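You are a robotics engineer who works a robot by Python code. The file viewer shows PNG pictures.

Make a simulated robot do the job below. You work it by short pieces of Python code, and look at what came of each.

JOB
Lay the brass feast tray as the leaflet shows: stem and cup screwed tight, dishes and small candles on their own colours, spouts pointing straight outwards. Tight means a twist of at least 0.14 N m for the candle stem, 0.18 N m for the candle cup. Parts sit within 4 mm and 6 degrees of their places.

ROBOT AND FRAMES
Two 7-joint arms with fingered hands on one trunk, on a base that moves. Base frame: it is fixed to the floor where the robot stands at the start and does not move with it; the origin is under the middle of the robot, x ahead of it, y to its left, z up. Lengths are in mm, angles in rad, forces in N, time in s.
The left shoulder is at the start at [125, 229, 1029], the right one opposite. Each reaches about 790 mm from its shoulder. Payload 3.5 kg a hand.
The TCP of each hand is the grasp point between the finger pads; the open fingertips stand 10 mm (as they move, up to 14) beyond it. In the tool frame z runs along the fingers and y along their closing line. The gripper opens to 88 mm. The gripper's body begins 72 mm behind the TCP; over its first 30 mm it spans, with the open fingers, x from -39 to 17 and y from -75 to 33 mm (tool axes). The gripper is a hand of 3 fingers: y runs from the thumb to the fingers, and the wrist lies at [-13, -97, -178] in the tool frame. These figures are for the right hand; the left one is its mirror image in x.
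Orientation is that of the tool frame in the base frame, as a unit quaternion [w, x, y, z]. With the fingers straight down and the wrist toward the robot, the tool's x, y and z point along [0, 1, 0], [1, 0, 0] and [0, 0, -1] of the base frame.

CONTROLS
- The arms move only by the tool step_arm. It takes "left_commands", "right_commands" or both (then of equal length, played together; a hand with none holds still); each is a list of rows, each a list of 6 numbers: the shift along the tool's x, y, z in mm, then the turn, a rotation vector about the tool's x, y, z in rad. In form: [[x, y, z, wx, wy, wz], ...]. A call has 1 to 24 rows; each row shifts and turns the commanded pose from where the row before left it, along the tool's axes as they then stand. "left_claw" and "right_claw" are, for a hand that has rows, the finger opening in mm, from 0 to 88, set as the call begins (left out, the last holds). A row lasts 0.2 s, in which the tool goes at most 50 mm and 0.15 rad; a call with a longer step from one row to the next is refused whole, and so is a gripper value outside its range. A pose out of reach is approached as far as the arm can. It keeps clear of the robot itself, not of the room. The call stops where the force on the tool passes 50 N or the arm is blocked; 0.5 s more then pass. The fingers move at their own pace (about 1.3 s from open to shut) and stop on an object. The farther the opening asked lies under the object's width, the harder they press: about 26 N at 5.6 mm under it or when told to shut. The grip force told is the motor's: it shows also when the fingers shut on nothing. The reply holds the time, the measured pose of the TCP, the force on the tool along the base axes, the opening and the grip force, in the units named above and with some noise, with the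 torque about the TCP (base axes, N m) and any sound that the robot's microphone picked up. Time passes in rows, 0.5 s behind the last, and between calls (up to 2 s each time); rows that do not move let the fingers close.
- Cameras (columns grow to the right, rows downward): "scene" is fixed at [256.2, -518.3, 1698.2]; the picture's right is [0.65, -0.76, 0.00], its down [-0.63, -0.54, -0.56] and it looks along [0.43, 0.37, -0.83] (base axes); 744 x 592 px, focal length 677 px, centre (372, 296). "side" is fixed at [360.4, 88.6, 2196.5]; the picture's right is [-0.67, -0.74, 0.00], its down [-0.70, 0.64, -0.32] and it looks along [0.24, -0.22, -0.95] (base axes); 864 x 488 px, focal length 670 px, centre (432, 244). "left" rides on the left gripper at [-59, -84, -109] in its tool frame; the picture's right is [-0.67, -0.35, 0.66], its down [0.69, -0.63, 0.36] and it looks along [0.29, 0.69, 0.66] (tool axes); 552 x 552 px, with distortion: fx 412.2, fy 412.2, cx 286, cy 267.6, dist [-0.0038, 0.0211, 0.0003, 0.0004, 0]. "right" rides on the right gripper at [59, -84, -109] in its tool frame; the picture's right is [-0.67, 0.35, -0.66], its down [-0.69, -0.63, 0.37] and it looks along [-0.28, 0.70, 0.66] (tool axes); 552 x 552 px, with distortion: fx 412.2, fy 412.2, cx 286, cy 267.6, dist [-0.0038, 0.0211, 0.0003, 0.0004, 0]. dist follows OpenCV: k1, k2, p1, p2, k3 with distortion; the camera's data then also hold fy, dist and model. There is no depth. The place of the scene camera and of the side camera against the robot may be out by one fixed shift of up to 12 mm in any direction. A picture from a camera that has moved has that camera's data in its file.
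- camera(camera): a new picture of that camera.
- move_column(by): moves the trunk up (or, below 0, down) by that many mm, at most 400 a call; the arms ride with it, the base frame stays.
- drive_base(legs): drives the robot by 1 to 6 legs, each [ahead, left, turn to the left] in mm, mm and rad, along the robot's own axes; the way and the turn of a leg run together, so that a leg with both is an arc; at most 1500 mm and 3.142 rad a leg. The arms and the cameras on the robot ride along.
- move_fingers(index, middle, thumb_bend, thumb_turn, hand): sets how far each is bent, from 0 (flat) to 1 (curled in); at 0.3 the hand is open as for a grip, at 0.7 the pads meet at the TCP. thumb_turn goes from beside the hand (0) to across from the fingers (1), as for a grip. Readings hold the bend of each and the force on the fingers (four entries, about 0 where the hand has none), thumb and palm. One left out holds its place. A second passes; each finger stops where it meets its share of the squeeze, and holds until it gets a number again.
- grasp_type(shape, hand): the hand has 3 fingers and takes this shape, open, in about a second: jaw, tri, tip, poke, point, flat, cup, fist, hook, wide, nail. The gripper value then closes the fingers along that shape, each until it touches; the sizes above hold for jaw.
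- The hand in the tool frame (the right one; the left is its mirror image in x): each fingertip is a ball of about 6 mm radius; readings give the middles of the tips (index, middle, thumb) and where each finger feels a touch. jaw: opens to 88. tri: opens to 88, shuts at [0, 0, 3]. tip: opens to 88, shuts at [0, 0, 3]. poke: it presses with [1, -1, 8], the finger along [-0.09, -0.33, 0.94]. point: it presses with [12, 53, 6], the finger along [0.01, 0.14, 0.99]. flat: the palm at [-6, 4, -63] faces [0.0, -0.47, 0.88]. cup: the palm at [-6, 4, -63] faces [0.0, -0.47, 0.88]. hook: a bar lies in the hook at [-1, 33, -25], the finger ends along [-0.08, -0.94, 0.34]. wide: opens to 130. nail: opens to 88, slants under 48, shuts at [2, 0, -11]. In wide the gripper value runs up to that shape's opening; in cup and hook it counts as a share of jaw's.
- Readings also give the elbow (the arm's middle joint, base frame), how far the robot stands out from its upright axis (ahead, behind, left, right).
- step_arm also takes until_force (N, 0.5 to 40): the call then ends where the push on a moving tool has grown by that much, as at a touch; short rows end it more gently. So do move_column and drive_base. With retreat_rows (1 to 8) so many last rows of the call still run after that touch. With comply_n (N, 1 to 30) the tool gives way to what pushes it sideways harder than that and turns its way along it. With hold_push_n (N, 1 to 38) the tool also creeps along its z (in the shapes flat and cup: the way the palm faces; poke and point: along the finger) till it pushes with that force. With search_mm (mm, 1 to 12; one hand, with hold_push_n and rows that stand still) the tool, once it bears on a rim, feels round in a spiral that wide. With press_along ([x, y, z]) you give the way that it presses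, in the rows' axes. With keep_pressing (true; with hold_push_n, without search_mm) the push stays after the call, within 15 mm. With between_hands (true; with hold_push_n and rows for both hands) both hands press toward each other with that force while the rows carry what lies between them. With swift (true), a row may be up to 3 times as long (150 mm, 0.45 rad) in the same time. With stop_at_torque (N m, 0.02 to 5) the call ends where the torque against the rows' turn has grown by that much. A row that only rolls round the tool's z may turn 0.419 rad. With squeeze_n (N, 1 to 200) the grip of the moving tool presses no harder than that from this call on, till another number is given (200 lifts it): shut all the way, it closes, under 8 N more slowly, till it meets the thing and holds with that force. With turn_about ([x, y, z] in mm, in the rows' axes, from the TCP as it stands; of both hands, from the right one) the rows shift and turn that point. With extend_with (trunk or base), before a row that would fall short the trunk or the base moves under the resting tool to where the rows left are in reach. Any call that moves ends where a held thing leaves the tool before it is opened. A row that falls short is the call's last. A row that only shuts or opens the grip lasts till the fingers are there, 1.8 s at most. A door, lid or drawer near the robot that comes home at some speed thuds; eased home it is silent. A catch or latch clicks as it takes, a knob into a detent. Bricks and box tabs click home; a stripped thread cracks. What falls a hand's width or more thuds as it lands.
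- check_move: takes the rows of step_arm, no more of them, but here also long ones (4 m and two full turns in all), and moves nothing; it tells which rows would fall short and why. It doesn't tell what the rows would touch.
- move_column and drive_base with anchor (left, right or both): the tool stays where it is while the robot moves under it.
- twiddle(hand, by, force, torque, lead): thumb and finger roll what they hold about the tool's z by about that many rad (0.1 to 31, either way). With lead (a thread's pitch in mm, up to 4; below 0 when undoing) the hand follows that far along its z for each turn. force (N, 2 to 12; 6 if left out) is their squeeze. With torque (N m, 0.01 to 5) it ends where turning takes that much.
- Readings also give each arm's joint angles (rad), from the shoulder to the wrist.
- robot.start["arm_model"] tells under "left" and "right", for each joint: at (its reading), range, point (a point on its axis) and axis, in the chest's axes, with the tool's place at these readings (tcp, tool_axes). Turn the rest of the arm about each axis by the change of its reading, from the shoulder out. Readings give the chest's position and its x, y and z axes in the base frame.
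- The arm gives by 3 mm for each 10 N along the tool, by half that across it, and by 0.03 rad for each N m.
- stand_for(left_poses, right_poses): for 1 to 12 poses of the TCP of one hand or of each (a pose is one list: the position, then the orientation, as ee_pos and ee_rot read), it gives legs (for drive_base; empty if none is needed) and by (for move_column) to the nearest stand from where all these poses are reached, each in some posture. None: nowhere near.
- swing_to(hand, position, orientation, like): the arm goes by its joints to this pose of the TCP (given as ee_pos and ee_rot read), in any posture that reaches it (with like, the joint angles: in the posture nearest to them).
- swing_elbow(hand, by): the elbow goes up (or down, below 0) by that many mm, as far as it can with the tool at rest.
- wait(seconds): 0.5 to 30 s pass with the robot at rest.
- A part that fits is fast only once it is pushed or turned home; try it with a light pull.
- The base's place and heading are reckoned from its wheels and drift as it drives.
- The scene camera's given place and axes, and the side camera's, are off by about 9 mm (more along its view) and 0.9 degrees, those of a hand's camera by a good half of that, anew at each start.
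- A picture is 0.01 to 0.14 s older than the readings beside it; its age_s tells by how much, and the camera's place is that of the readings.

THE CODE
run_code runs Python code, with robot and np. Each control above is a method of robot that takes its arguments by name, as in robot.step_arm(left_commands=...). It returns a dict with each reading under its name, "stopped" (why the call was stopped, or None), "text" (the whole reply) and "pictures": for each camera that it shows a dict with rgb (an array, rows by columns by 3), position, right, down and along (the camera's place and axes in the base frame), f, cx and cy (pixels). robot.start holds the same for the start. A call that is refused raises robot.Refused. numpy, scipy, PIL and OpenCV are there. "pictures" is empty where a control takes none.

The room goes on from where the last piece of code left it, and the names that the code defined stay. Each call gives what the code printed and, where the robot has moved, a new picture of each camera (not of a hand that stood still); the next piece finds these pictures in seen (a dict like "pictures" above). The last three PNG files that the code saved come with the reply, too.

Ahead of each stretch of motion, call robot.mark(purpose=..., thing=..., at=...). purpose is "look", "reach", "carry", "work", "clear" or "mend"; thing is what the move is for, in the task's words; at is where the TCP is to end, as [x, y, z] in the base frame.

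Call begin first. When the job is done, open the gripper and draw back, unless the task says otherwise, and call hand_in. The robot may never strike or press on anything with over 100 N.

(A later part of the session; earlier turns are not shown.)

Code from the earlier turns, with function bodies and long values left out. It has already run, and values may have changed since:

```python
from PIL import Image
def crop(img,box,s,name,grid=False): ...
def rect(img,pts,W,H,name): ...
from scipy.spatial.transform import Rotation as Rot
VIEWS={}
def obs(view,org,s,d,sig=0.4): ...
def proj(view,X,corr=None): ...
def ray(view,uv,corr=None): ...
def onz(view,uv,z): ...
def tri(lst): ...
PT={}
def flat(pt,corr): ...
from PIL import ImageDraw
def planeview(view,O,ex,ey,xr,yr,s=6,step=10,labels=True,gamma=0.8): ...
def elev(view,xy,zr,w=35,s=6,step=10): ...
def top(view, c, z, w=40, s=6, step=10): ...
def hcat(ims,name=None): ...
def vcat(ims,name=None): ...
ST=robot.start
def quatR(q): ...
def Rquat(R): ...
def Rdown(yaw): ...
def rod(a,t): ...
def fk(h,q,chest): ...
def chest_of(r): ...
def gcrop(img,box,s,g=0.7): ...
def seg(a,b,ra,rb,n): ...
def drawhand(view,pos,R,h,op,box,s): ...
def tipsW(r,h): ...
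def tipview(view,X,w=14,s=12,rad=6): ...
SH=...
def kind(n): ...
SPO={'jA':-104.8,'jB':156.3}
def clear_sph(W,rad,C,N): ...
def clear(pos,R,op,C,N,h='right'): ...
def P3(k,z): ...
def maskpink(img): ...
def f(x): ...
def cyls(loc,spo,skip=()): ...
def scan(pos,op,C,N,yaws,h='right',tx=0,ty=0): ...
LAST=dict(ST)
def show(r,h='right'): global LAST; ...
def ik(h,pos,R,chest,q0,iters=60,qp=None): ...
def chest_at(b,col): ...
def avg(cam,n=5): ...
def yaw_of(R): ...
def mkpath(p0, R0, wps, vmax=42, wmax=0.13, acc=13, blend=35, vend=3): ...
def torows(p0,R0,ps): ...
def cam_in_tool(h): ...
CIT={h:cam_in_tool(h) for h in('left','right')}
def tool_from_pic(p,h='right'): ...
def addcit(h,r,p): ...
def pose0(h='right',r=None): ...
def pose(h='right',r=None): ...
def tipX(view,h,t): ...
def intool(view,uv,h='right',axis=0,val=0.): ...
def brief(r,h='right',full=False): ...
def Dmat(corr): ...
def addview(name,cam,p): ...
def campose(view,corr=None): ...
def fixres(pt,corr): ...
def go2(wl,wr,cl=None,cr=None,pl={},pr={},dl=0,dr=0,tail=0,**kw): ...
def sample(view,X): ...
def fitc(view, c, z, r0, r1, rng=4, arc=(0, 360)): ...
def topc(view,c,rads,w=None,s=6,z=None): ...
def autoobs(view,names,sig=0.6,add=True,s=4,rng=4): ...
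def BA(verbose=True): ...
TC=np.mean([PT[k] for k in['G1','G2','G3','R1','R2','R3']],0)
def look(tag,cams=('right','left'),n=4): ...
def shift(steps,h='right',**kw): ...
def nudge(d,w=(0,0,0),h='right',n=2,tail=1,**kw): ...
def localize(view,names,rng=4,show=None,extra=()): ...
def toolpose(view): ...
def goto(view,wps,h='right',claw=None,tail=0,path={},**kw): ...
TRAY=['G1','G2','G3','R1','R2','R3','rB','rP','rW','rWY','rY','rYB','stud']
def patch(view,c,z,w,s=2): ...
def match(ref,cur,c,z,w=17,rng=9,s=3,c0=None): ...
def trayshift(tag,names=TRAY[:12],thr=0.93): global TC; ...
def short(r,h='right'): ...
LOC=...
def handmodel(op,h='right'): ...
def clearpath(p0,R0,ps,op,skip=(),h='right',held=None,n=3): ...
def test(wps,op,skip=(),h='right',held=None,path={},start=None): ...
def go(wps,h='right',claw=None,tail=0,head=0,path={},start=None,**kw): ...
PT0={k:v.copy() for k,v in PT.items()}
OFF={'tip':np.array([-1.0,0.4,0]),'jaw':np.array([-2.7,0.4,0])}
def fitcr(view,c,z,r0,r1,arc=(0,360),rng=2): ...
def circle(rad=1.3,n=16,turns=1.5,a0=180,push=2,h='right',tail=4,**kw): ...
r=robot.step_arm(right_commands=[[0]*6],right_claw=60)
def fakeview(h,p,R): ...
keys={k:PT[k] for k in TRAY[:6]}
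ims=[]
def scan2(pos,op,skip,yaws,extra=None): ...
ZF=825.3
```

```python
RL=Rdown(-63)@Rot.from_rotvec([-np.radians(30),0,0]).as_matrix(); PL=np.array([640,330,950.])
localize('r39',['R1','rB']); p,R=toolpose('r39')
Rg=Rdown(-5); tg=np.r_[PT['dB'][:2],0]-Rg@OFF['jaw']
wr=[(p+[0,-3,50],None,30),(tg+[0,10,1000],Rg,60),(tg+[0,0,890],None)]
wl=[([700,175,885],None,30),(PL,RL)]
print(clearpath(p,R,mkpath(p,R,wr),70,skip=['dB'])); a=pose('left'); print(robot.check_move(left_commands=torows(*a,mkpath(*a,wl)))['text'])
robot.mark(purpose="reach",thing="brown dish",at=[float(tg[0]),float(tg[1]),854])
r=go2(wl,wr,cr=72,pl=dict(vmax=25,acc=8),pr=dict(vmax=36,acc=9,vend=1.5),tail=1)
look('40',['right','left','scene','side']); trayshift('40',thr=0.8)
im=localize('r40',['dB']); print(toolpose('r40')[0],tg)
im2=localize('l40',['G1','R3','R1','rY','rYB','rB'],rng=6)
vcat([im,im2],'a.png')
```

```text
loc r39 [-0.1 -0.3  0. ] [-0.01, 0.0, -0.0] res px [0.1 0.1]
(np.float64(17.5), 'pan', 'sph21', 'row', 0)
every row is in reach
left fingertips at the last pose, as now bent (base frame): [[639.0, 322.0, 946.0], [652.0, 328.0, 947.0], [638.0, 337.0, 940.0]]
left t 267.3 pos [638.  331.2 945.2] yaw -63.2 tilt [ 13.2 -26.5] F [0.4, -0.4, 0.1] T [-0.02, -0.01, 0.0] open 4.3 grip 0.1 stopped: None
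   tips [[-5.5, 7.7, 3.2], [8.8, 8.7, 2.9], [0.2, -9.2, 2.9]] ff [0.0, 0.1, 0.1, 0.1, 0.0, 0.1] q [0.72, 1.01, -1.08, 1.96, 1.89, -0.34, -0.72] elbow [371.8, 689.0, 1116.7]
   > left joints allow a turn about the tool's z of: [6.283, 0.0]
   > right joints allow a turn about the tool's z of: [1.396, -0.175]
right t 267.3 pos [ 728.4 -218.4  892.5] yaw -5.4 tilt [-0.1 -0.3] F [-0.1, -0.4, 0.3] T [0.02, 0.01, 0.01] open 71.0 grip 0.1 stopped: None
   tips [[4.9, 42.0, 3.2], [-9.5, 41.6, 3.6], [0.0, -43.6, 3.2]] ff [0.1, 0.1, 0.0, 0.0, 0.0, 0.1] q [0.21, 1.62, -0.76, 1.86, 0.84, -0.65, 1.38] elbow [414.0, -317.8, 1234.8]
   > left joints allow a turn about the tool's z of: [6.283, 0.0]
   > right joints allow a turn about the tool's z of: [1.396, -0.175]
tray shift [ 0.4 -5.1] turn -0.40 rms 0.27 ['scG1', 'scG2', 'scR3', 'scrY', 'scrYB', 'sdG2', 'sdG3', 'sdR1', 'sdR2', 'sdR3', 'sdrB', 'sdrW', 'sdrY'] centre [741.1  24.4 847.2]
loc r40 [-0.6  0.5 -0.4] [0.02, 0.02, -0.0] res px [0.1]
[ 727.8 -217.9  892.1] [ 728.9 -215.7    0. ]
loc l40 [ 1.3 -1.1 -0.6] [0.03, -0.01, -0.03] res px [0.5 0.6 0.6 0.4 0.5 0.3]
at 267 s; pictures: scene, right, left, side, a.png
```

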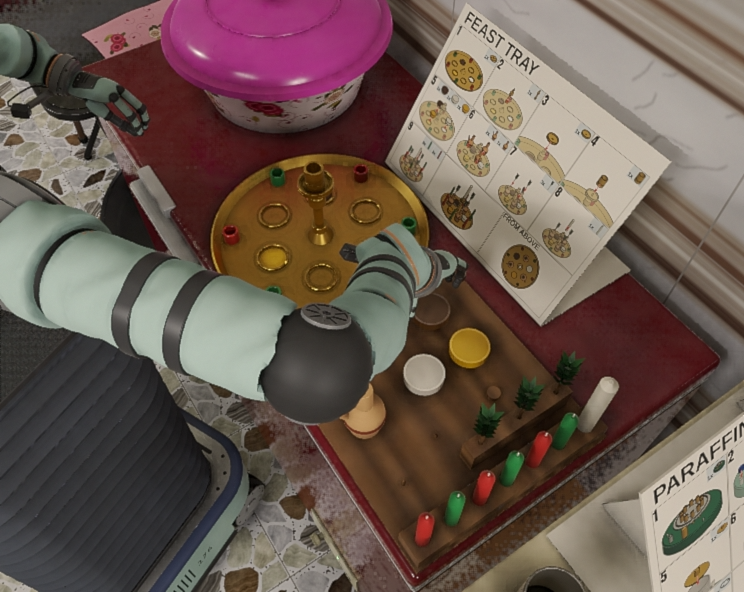

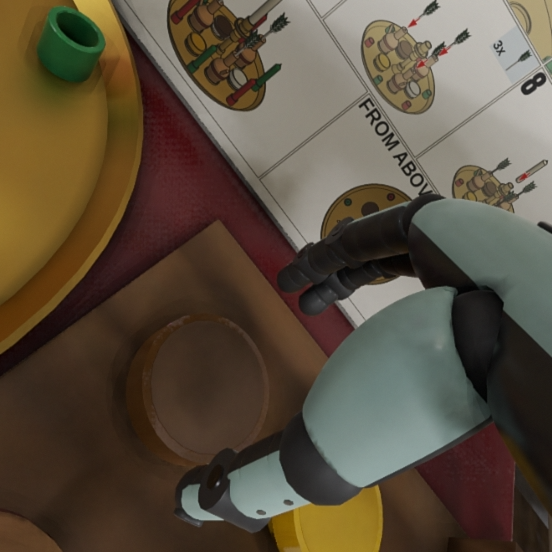

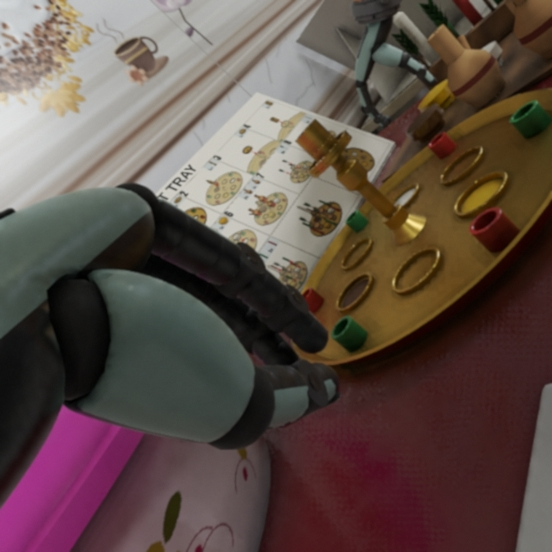

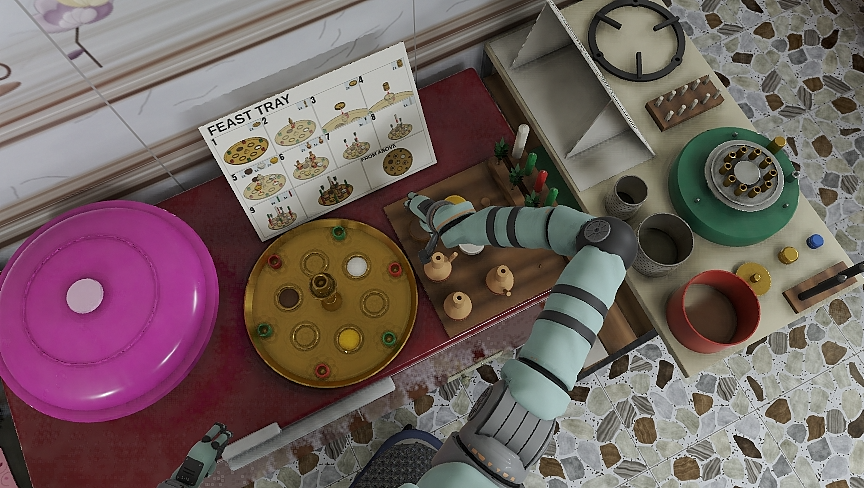

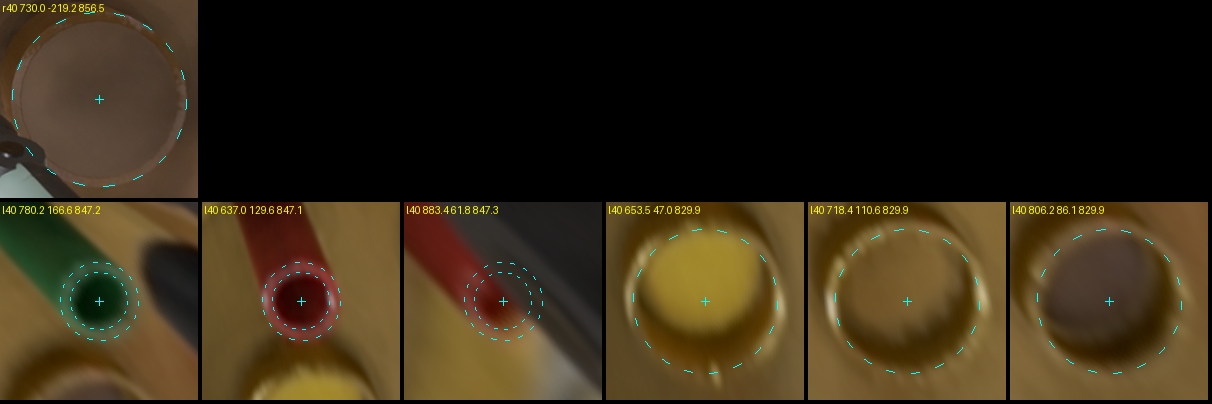

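```python
def brief(r,h='right',full=False):
    LAST.update({k:v for k,v in r.items() if k!='pictures'})
    pic=robot.camera(camera=h)['pictures'][h]; addcit(h,r,pic)
    p,R=tool_from_pic(pic,h); tl=np.degrees(np.arcsin(R[:2,2]))
    print(h,'t',r.get('time_s'),'pos',p,'yaw %.1f'%yaw_of(R),'tilt',tl,'F',r.get(h+'_mean force',r[h+'_ft_force']),'open',r[h+'_opening'],'ff',[r[h+'_finger forces'][i] for i in(0,1,4,5)],'q',np.round(r[h+'_joint angles'],2).tolist(),'elbow',np.round(r[h+'_elbow']),'stopped:',r['stopped'])
    known=('ee_pos','ee_rot','ft_force:','wrist_torque:','opening','gripper_force','shape','bend','finger forces','fingertips','joint angles','elbow','mean force')
    for l in r['text'].split('\n'):
        if l.startswith(('time_s','trunk travel','robot x','stands out','chest ','stopped')) or 'joints allow' in l or any(l.startswith(a+'_'+k) for a in('left','right') for k in known): continue
        print('   >',l)
OFF['jaw']=np.array([-2.3,0.3,0])
def dishpick(n,view,yaw,tag):
    Rg=Rdown(yaw); tg=np.r_[PT[n][:2],0]-Rg@OFF['jaw']
    r=go([(tg+[0,0,874],Rg,6),(tg+[0,0,854],None)],start=toolpose(view),path=dict(vmax=12,acc=6,vend=2))
    r=robot.step_arm(right_commands=[[0]*6],right_claw=0,squeeze_n=9); brief(r)
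    look(tag,['right']); v='r'+tag; p,R=toolpose(v); a0=yaw+5
    c,ra,rb=fitcr(v,PT[n],PT[n][2],24,32,arc=(a0,a0+180),rng=4); T=R.T@(c-p); print('dish',c,ra,rb,'in tool',T)
    return p,R,T,topc(v,c,[27,29.2],s=6)
p,R,DT,im=dishpick('dB','r40',-5,'41'); im.save('a.png')
def heldcyl(T,r,z0,z1):
    # spheres for a held upright cylinder; T in tool, z0..z1 measured down from T
    if r<14: return np.array([[T[0],T[1],T[2]+z,r] for z in np.linspace(z0+r*.5,z1-r*.5,max(2,int((z1-z0)/r)+1))])
    return np.array([[T[0]+(r-7)*np.cos(a),T[1]+(r-7)*np.sin(a),T[2]+z,7] for a in np.arange(0,6.28,.45) for z in np.linspace(z0+7,z1-7,max(2,int((z1-z0)/12)))])
Rt=Rdown(-37); tg=P3('rB',ZF+26.6+20)-Rt@DT
wps=[(p+[8,0,100],None,45),([815,-10,965],Rdown(-30),50),(tg+[2,0,75],Rt,30),(tg,None)]
test(wps,60,skip=['dB'],held=heldcyl(DT,29.5,0,27))
```

```text
right t 268.8 pos [ 730.7 -215.9  853.4] yaw -4.9 tilt [0.1 0.1] F [0.5, 0.3, -0.8] open 71.0 ff [0.0, 0.1, 0.0, 0.1] q [0.19, 1.5, -0.77, 1.78, 0.76, -0.63, 1.36] elbow [ 419. -315. 1203.] stopped: None
right t 270.1 pos [ 730.4 -215.8  853.4] yaw -4.9 tilt [0.1 0.1] F [0.02, -0.01, 0.23] open 52.3 ff [3.6, 1.4, 5.4, 0.1] q [0.19, 1.5, -0.77, 1.78, 0.76, -0.63, 1.36] elbow [ 417. -314. 1199.] stopped: None
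   > right_touch: [[3.5, 26.1, 2.6], [-8.9, 27.6, 3.2], [-0.3, -30.0, 3.6]]
dish [ 729.9 -218.5  856.5] 26.550000000000036 25.950000000000028 in tool [-2.7 -0.3 -3. ]
15 rows; clear (np.float64(7.2), 'pan', 'sph31', 'row', 9)
every row is in reach
right fingertips at the last pose, as now bent (base frame): [[834.0, 75.0, 866.0], [827.0, 62.0, 866.0], [780.0, 109.0, 866.0]]
at 270 s; pictures: scene, right, side, a.png
```

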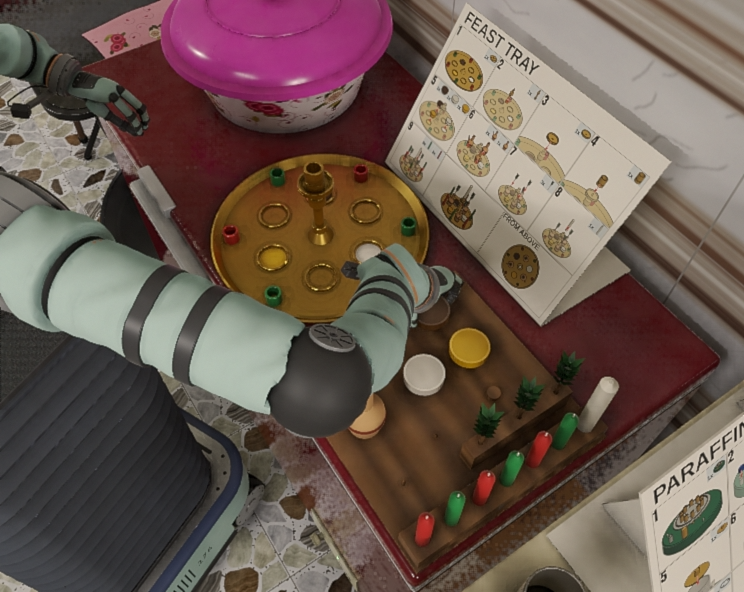

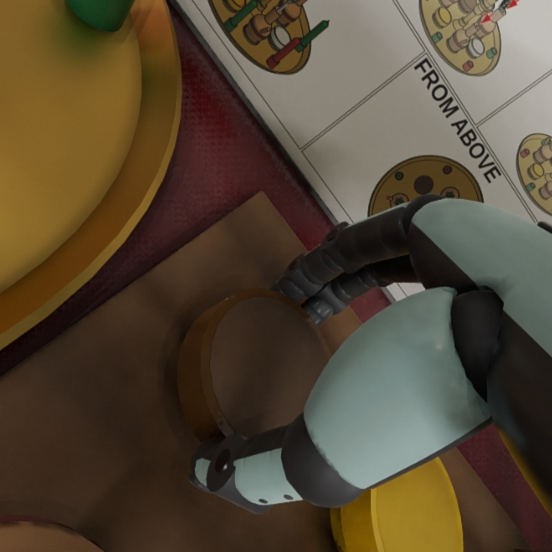

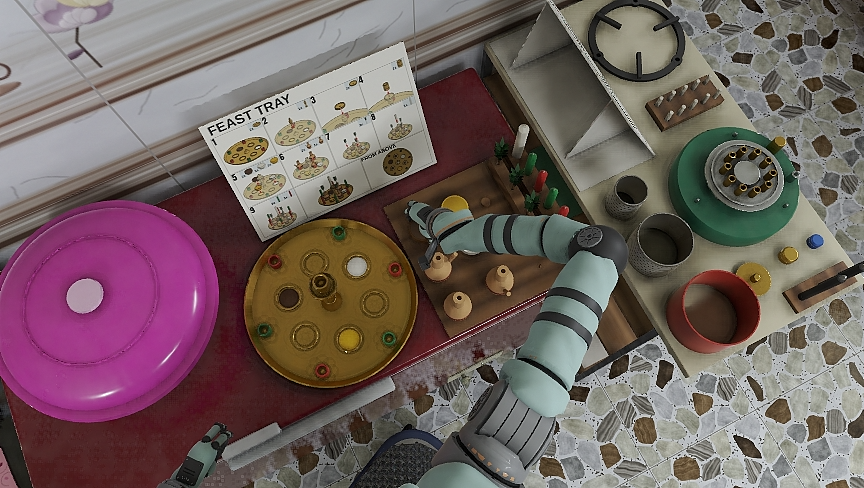

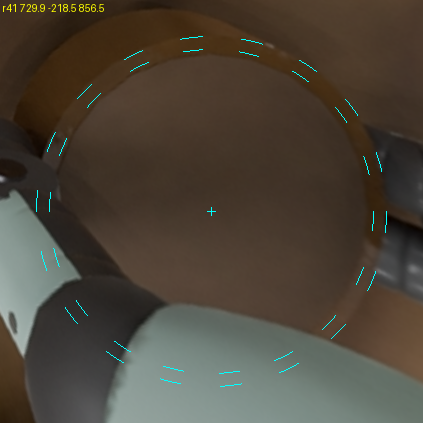

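```python
def armsph(q,h='right'):
    p,R,pts,axs=fk(h,q,chest_of(LAST)); S=seg(pts[5],pts[4],55,50,6)+seg(pts[4],pts[3],50,60,3)+seg(pts[3],pts[1],60,60,6)
    S+=[list(pts[5]+s*25*axs[5]+35*(np.cos(a)*u+np.sin(a)*np.cross(axs[5],u)))+[22] for u in[np.cross(axs[5],axs[6])/np.linalg.norm(np.cross(axs[5],axs[6]))] for s in(-1,1) for a in np.arange(0,6.28,.785)]
    return np.array(S)
def test(wps,op,skip=(),h='right',held=None,path={},start=None,chk=True):
    p0,R0=start or pose(h); ps=mkpath(p0,R0,wps,**path); rows=torows(p0,R0,ps)
    q=np.array(LAST[h+'_joint angles']); C,N=cyls(LOC,SPO,skip); w=(1e9,); okk=True
    for i,(p,R) in enumerate(ps):
        q,ok=ik(h,p,R,chest_of(LAST),q); okk&=ok; S=armsph(q,h); c=clear_sph(S[:,:3],S[:,3],C,N)
        if c[0]<w[0]: w=(round(float(c[0]),1),c[1],i)
    c=clearpath(p0,R0,ps,op,skip,h,held)
    print(len(rows),'rows; hand',float(c[0]),c[1:],'| arm',w,okk,'q',q.round(2).tolist(),'elbow',fk(h,q,chest_of(LAST))[2][3].round())
    if chk:
        if len(rows)>24: rows=torows(p0,R0,ps[1::2]+[ps[-1]])
        print(robot.check_move(**{h+'_commands':rows})['text'].split('\nright fingertips')[0])
    return c[0],w[0]
wps=[(p+[8,0,135],None,50),([812,-10,1012],Rdown(-28),50),(tg+[3,2,125],Rt,40),(tg,None)]
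c=test(wps,60,skip=['dB'],held=heldcyl(DT,29.5,0,27))
if min(c)>12:
    robot.mark(purpose="carry",thing="brown dish",at=[float(tg[0]),float(tg[1]),849])
    r=go(wps,path=dict(vmax=34,acc=9,vend=1.5),tail=1)
    look('42',['right','left']); im=localize('r42',['R1','G2']); p,R=toolpose('r42'); c=p+R@DT; c2,ra,rb=fitcr('r42',c,c[2],24,32,arc=(-32,148)); print(c,c2,PT['rB'])
    hcat([topc('r42',c2,[27,29.2],s=6),elev('r42',PT['rB'],(770,900),40,4,10),elev('l42',PT['rB'],(800,900),40,5,10),im],'a.png')
```

```text
17 rows; hand 21.1 ('jA', 'sph60', 'row', 0) | arm (38.1, 'cup', 16) True q [0.93, 0.66, -1.11, 1.52, 1.09, -1.95, 2.47] elbow [ 586. -110. 1099.]
every row is in reach
right t 275.5 pos [806.7  87.9 870.6] yaw -37.3 tilt [-0.2 -0.1] F [-0.3, -0.4, -0.5] open 52.0 ff [5.6, 2.8, 8.2, 0.0] q [0.93, 0.68, -1.12, 1.54, 1.11, -1.96, 2.5] elbow [ 587. -112. 1105.] stopped: None
   > right_touch: [[3.5, 26.8, 2.6], [-8.7, 26.3, 2.4], [0.3, -30.1, 2.4]]
loc r42 [-3.9  6.   4. ] [-0.07, 0.02, -0.18] res px [1.1 4.9]
[800.6  91.7 877.8] [800.1  91.5 877.8] [805.5  87.2 829.9]
at 275 s; pictures: scene, right, side, a.png
```

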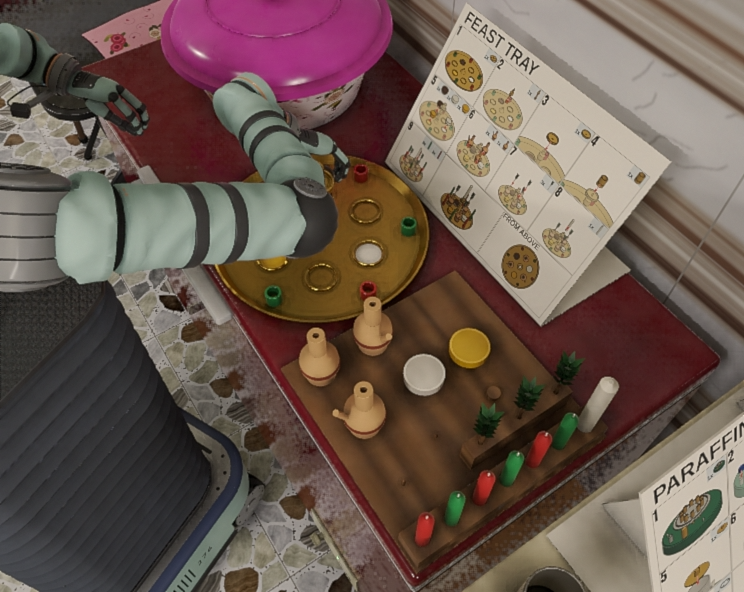

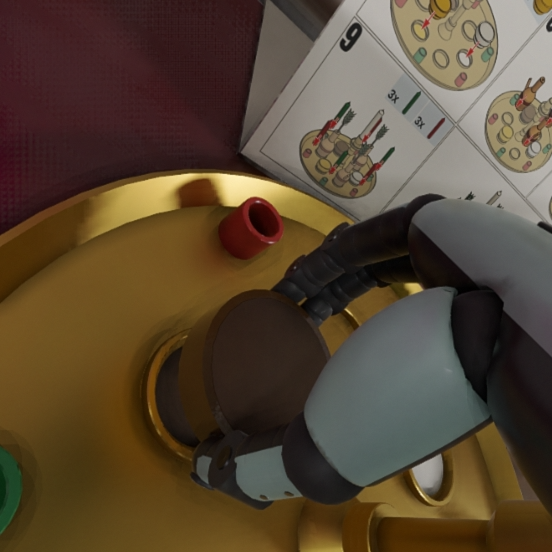

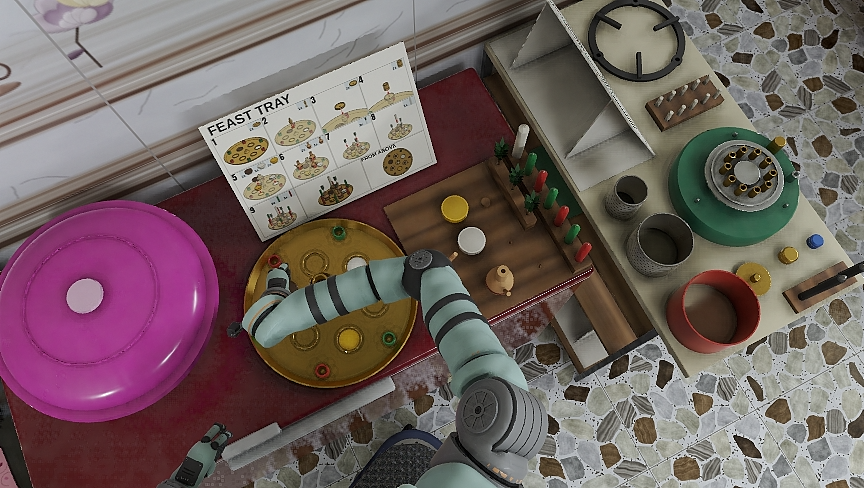

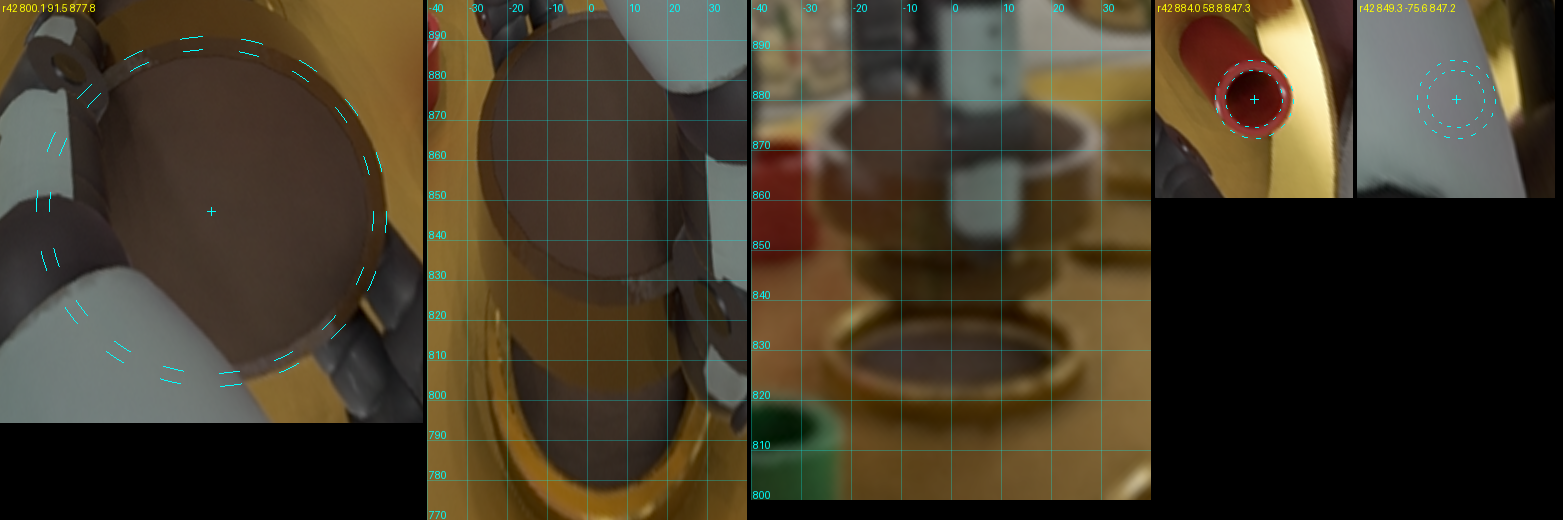

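```python
import inspect
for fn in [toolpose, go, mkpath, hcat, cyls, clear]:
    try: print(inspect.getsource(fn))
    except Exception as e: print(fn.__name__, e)
look('43',['right','left','scene','side'])
a=localize('r43',['R1']); b=localize('l43',['G1','R3','rY','rYB'],rng=6)
p,R=toolpose('r43'); print(p,yaw_of(R),p+R@DT, PT['rB'])
def fullim(v): return Image.fromarray(np.clip(VIEW[v]['rgb'],0,255).astype(np.uint8)) if 'VIEW' in globals() else None
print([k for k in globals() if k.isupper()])
```

```text
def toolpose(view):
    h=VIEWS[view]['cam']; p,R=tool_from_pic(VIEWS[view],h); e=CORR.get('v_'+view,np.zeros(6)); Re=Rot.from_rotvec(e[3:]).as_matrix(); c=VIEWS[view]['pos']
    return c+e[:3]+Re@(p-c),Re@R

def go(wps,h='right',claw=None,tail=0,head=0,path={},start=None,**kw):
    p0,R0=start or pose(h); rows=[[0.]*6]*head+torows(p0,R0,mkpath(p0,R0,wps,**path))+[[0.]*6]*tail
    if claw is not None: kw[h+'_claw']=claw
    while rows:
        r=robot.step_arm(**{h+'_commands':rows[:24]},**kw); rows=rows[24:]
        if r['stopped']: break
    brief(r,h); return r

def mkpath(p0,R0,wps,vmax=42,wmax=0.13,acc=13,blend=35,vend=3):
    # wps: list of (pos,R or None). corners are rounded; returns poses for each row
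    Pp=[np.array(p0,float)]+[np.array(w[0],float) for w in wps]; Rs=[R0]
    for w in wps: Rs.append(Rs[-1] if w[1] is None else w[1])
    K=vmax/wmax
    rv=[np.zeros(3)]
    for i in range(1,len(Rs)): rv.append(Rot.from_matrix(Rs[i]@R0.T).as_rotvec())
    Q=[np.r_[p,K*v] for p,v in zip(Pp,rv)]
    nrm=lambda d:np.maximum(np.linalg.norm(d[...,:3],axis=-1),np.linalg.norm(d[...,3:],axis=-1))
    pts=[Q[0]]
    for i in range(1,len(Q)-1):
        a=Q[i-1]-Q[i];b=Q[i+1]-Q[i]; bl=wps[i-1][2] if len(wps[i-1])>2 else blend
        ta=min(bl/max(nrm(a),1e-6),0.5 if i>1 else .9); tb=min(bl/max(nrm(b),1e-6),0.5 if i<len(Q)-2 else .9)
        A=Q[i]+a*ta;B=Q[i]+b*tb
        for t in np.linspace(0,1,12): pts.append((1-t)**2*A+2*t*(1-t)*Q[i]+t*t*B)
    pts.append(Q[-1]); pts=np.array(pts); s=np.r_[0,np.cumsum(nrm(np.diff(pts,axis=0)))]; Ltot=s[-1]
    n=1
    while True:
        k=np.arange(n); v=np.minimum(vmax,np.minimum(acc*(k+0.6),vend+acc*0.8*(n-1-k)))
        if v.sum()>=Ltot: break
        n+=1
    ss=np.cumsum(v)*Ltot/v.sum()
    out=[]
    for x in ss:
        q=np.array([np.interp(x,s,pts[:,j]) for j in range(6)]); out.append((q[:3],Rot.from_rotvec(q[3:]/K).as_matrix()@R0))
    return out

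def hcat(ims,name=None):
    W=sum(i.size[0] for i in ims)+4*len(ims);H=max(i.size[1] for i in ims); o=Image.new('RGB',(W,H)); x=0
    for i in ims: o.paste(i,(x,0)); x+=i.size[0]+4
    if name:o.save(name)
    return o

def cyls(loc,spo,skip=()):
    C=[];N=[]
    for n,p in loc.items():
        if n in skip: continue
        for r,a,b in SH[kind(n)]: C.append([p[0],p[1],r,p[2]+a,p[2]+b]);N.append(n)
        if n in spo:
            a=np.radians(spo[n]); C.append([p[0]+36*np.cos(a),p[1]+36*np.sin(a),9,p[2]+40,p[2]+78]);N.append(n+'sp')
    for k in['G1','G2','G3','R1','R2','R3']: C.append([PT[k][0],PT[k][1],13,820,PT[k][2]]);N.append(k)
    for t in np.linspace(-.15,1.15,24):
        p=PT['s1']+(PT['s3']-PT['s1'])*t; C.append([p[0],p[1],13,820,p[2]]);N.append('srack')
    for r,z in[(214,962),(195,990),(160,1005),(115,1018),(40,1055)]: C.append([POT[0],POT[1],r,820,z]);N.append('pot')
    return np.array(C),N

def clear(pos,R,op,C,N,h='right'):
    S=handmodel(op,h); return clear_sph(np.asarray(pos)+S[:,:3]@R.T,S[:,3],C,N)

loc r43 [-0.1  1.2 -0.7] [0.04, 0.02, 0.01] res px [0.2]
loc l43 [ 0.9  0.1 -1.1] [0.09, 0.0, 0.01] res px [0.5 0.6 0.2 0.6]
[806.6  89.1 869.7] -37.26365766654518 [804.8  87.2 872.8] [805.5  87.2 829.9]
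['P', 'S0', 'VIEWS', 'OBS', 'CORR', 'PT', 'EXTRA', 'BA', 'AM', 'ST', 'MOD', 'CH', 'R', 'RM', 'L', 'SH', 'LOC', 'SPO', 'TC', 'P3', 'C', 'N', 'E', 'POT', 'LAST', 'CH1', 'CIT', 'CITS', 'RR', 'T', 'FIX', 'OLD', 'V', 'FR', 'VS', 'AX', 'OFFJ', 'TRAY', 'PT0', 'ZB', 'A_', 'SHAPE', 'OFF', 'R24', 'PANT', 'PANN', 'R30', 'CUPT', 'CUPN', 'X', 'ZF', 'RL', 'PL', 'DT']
at 275 s; pictures: none, as the robot has not moved
```

```python
print(VIEWS['r43'].keys())
def vim(v): 
    k=[k for k in VIEWS[v] if k in('rgb','img','im')][0]; return Image.fromarray(np.clip(VIEWS[v][k],0,255).astype(np.uint8))
hcat([vim('r43'),vim('l43')],'a.png')
hcat([elev('l43',PT['rB'],(815,895),w=45,s=6),elev('sc43',PT['rB'],(815,895),w=45,s=6)],'b.png')
hcat([vim('sc43'),vim('sd43')],'c.png')
```

```text
dict_keys(['cam', 'pos', 'R', 'f', 'cx', 'cy', 'dist', 'rgb', 'name'])
at 275 s; pictures: a.png, b.png, c.png
```

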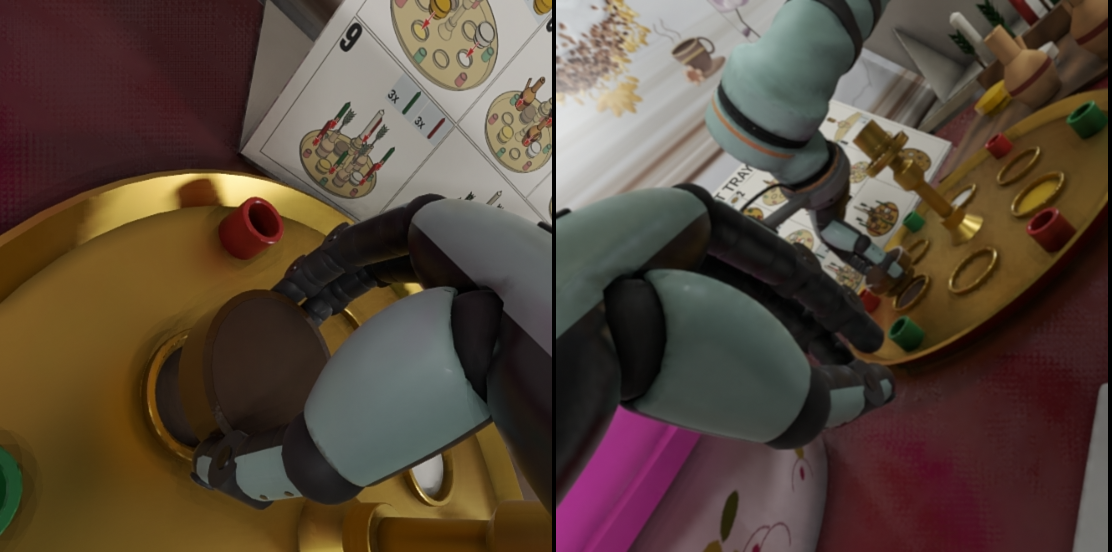

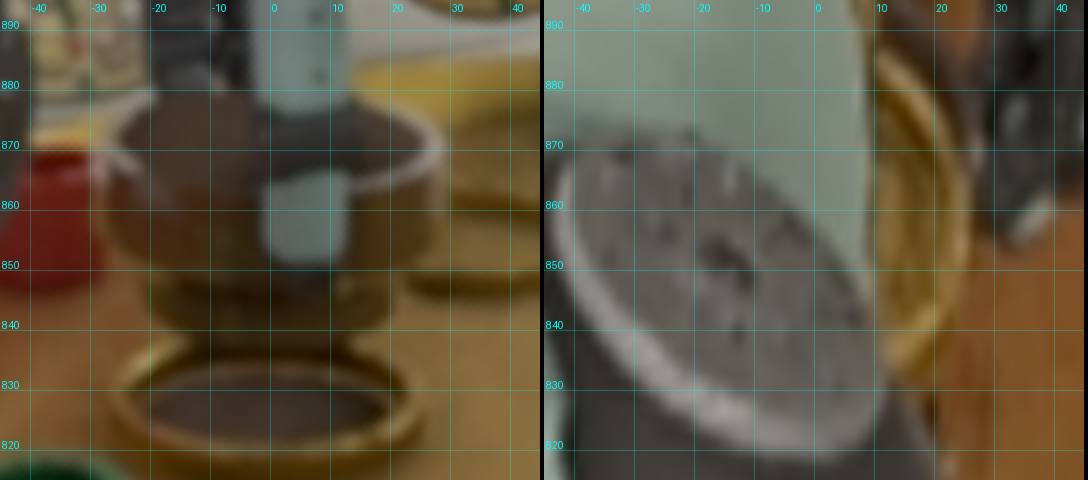

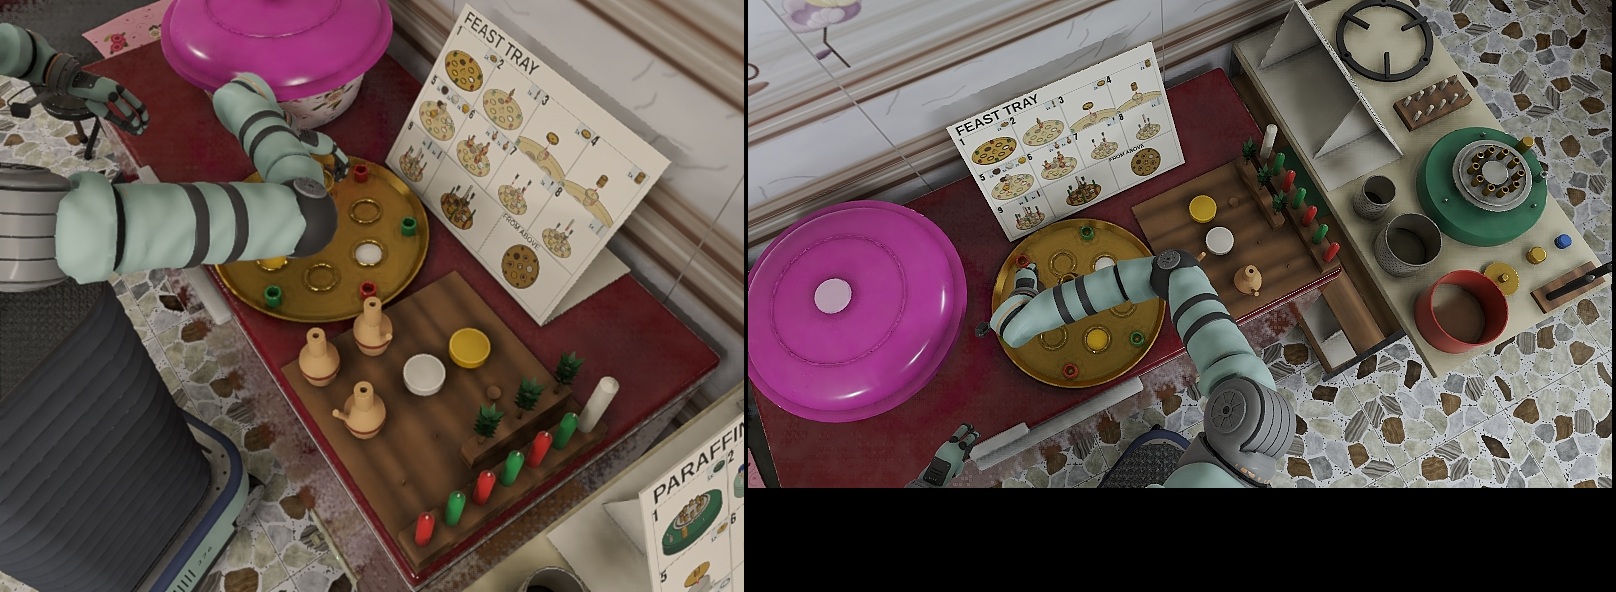

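```python
p,R=toolpose('r43'); d=np.r_[PT['rB'][:2]-(p+R@DT)[:2],0]; print(d)
robot.mark(purpose='carry',thing='brown dish',at=[float(p[0]+d[0]),float(p[1]+d[1]),849.])
r=shift([d*.5+[0,0,-4],d*.5+[0,0,-5],[0,0,-5],[0,0,-3],[0,0,-2],[0,0,-2],[0,0,-1.5],[0,0,-1.5]],until_force=3)
look('44'); localize('r44',['R1']); localize('l44',['G1','R3','rY','rYB'],rng=6)
p,R=toolpose('r44'); print(p,p+R@DT)
hcat([vim('r44'),elev('l44',PT['rB'],(815,895),w=45,s=6)],'a.png')
```

```text
[0.7 0.1 0. ]
right t 277.5 pos [807.8  88.8 849.7] yaw -37.2 tilt [-0.2  0. ] F [-0.3, 0.6, -0.8] open 52.0 ff [5.7, 2.8, 8.4, 0.0] q [0.92, 0.65, -1.14, 1.49, 1.06, -1.9, 2.47] elbow [ 585. -107. 1097.] stopped: stopped in row 8 (right hand): the force on the tool changed by as much as was asked; the commanded pose now lies on the row's line, as far along as the tool got
   > right_touch: [[3.7, 25.9, 3.0], [-8.3, 27.2, 3.1], [-0.2, -29.9, 3.3]]
loc r44 [-0.  -0.3  0.2] [-0.01, -0.0, -0.01] res px [0.1]
loc l44 [ 0.9  0.1 -1.1] [0.09, 0.01, 0.02] res px [0.5 0.4 0.3 0.5]
[807.7  88.4 850. ] [805.9  86.4 853. ]
at 277 s; pictures: scene, right, side, a.png
```

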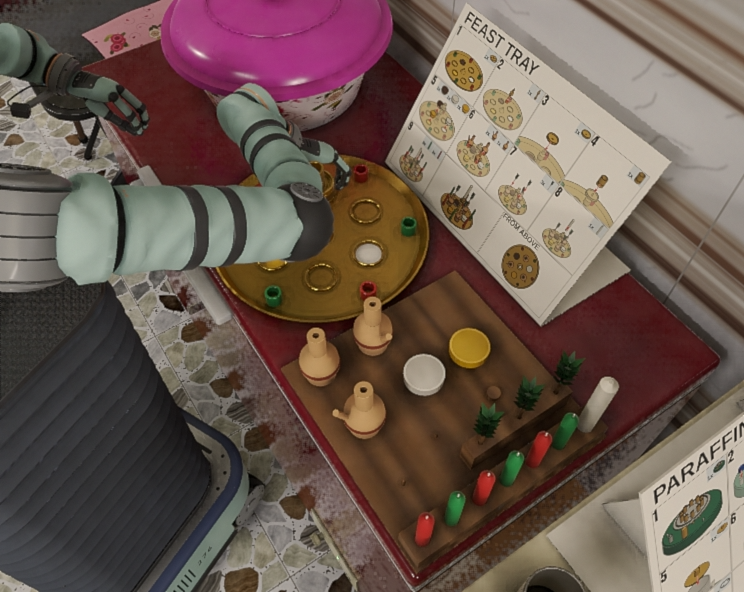

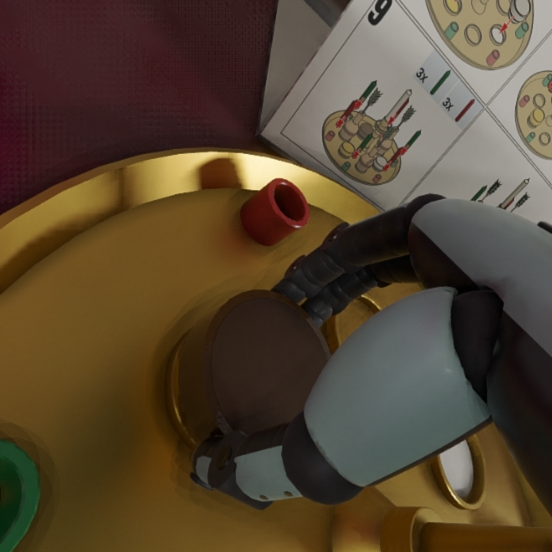

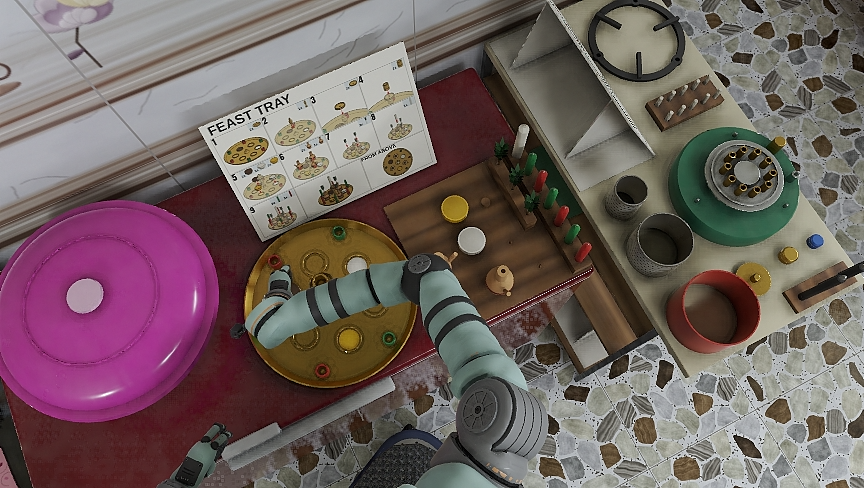

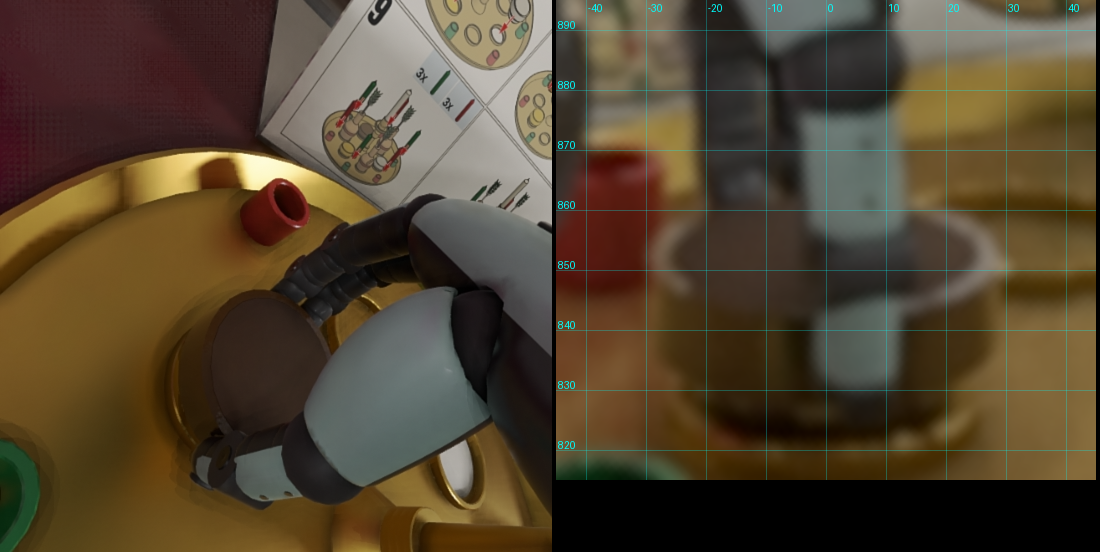

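```python
LOC['dB']=P3('rB',ZF)
p,R=pose(); Rg=Rdown(35); tg=np.r_[PT['dW'][:2],0]-Rg@OFF['jaw']
wps=[(p+[0,0,50],R,25),(np.r_[p[:2]+[5,-15],1015],Rdown(-28),60),(np.r_[tg[:2]+[15,15],1015],Rdown(30),70),(tg+[0,0,890],Rg)]
test(wps,70,skip=('dB',))
scan2(tg+[0,0,854],70,('dW',),range(-60,100,15))
scan2(P3('rW',849),70,('dW',),range(-60,100,15))
```

```text
19 rows; hand 21.1 ('R1', 'sph9', 'row', 0) | arm (31.0, 'cup', 0) False q [-0.52, 1.69, -0.23, 1.65, 2.81, -0.44, -1.3] elbow [ 359. -327. 1267.]
every row is in reach
-60:4(jAsp) -45:9(dY) -30:4(dY) -15:4(dY) 0:3(dY) 15:7(dY) 30:15(jB) 45:17(s1) 60:9(s1) 75:2(jAsp) 90:-3(jAsp)
-60:-9(pan) -45:-15(cup) -30:-7(cup) -15:6(pan) 0:20(G2) 15:23(G2) 30:23(R2) 45:21(R2) 60:25(R2) 75:32(stem) 90:27(stem)
at 277 s; pictures: scene, side
```

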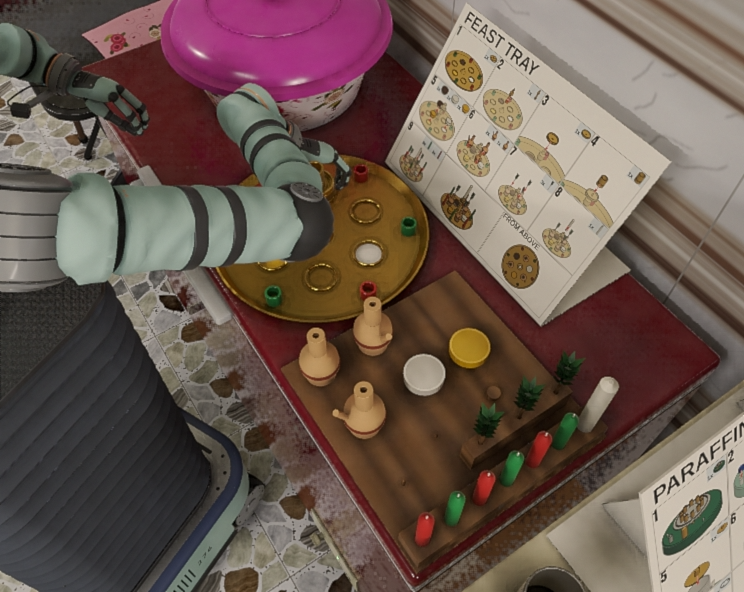

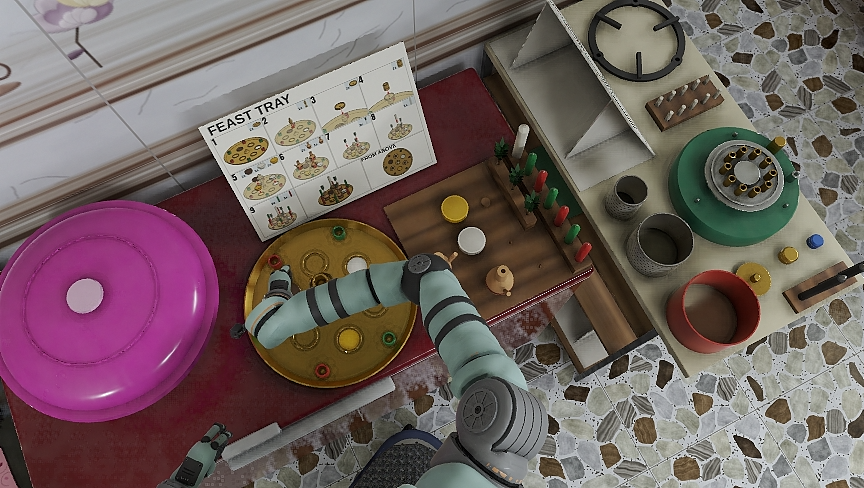

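```python
def qpath(wps,h='right',path={},start=None,q=None):
    p0,R0=start or pose(h); ps=mkpath(p0,R0,wps,**path); q=np.array(LAST[h+'_joint angles']) if q is None else q
    for i,(p,R) in enumerate(ps):
        q,ok=ik(h,p,R,chest_of(LAST),q); print(i,p.round(),round(yaw_of(R)),q.round(2).tolist(),ok,fk(h,q,chest_of(LAST))[2][3].round())
qpath(wps)
print([j['range'] for j in robot.start['arm_model']['right']['joints']] if 'joints' in robot.start['arm_model']['right'] else robot.start['arm_model']['right'])
```

```text
0 [808.  89. 857.] -37 [0.92, 0.66, -1.13, 1.49, 1.07, -1.9, 2.47] True [ 585. -107. 1098.]
1 [808.  89. 878.] -37 [0.94, 0.68, -1.11, 1.54, 1.12, -1.97, 2.49] True [ 588. -111. 1106.]
2 [808.  87. 910.] -36 [0.97, 0.72, -1.07, 1.62, 1.21, -2.05, 2.5] True [ 592. -120. 1119.]
3 [810.  82. 951.] -33 [1.0, 0.79, -1.03, 1.7, 1.29, -2.1, 2.46] True [ 596. -133. 1139.]
4 [809.  71. 990.] -29 [1.03, 0.87, -0.98, 1.8, 1.37, -2.12, 2.39] True [ 594. -153. 1160.]
5 [ 797.   41. 1012.] -22 [0.98, 1.02, -0.92, 1.93, 1.37, -2.03, 2.23] True [ 576. -192. 1175.]
6 [ 779.    4. 1015.] -16 [0.87, 1.18, -0.84, 2.05, 1.32, -1.85, 2.03] True [ 544. -233. 1186.]
7 [ 762.  -33. 1015.] -10 [0.74, 1.34, -0.76, 2.13, 1.28, -1.63, 1.82] True [ 506. -269. 1205.]
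8 [ 744.  -70. 1015.] -3 [0.59, 1.52, -0.68, 2.17, 1.25, -1.35, 1.59] True [ 465. -296. 1235.]
9 [ 726. -107. 1015.] 3 [0.43, 1.72, -0.63, 2.18, 1.23, -1.01, 1.36] True [ 428. -309. 1280.]
10 [ 709. -143. 1015.] 10 [0.29, 1.92, -0.64, 2.16, 1.24, -0.63, 1.1] True [ 402. -304. 1332.]
11 [ 691. -180. 1015.] 16 [0.17, 2.09, -0.7, 2.11, 1.44, -0.28, 0.64] True [ 390. -289. 1375.]
12 [ 674. -217. 1013.] 22 [0.58, 2.11, -1.18, 2.04, 2.28, -0.26, -0.39] True [ 368. -295. 1373.]
13 [ 657. -249.  996.] 28 [0.9, 2.1, -1.57, 1.94, 2.75, -0.37, -0.99] True [ 358. -302. 1359.]
14 [ 646. -267.  961.] 32 [1.44, 2.06, -2.17, 1.83, 2.83, -0.43, -1.22] True [ 360. -311. 1333.]
15 [ 642. -272.  929.] 33 [1.74, 2.01, -2.54, 1.8, 2.83, -0.37, -1.31] False [ 371. -312. 1323.]
16 [ 639. -274.  906.] 34 [1.68, 1.96, -2.54, 1.81, 2.83, -0.29, -1.34] False [ 386. -309. 1325.]
17 [ 638. -276.  893.] 35 [-0.54, 1.7, -0.21, 1.66, 2.82, -0.44, -1.3] True [ 359. -326. 1270.]
18 [ 637. -276.  890.] 35 [-0.52, 1.69, -0.23, 1.65, 2.81, -0.44, -1.3] True [ 359. -327. 1267.]
{'at': [1.20986, 2.56267, -0.51505, 2.07066, 2.65412, -1.26885, 0.62012], 'range': [[-1.15192, 2.96706], [-0.40143, 2.56563], [-2.56563, 2.56563], [0.03491, 2.51327], [-2.86234, 2.86234], [-2.86234, 2.86234], [-3.00197, 3.00197]], 'point': [[36.3, -171.9, 0.6], [54.9, -235.5, 13.0], [0.8, -295.9, 52.9], [-106.3, -439.6, 167.4], [-33.2, -436.5, 229.4], [135.1, -391.1, 315.4], [180.8, -391.1, 284.8]], 'axis': [[-0.0013, -0.955, 0.2965], [-0.3502, -0.2773, -0.8947], [-0.5986, -0.6685, 0.4415], [-0.4545, 0.7372, 0.5], [0.8658, 0.2339, 0.4423], [0.6959, -0.7042, 0.1408], [0.8309, -0.0004, -0.5565]], 'slides': [False, False, False, False, False, False, False], 'tcp': [285.1, -378.5, 179.3], 'tool_axes': [[-0.0004, 1.0, -0.0013], [0.9444, 0.0009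, 0.3287], [0.3287, -0.0011, -0.9444]]}
at 277 s; pictures: none, as the robot has not moved
```

```python
robot.mark(purpose='clear',thing='brown dish',at=[float(p[0]),float(p[1]),900.])
r=robot.step_arm(right_commands=[[0]*6],right_claw=70); brief(r)
robot.mark(purpose='reach',thing='white dish',at=[float(tg[0]),float(tg[1]),854.])
r=go(wps,tail=1)
look('45',['right','left','scene','side']); a=localize('r45',['dW'],rng=6)
print(toolpose('r45')[0]); localize('l45',['G1','R3','rY','rYB'],rng=6)
hcat([a,topc('sc45',P3('rB',852),[29],w=45,s=5),topc('sd45',P3('rB',852),[29],w=45,s=5),elev('l45',PT['rB'],(815,895),w=45,s=5)],'a.png')
```

```text
right t 278.7 pos [807.8  88.9 850.5] yaw -37.3 tilt [-0. -0.] F [0.3, 0.04, 0.36] open 71.0 ff [0.1, 0.0, 0.1, 0.0] q [0.92, 0.65, -1.14, 1.49, 1.05, -1.9, 2.47] elbow [ 582. -106. 1094.] stopped: None
right t 284.1 pos [ 638.2 -278.5  888.2] yaw 35.0 tilt [0.2 0.3] F [0.8, 0.8, -0.7] open 71.0 ff [0.0, 0.1, 0.1, 0.0] q [-0.4, 0.96, 0.42, 1.66, 1.86, -1.25, -0.49] elbow [ 284. -292. 1090.] stopped: None
loc r45 [-1.3 -0.3 -0.5] [-0.01, 0.04, -0.0] res px [0.1]
[ 636.8 -278.8  887.6]
loc l45 [ 1.2 -0.8 -0.2] [0.01, -0.02, 0.03] res px [0.6 0.3 0.5 0.6]
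at 284 s; pictures: scene, right, side, a.png
```

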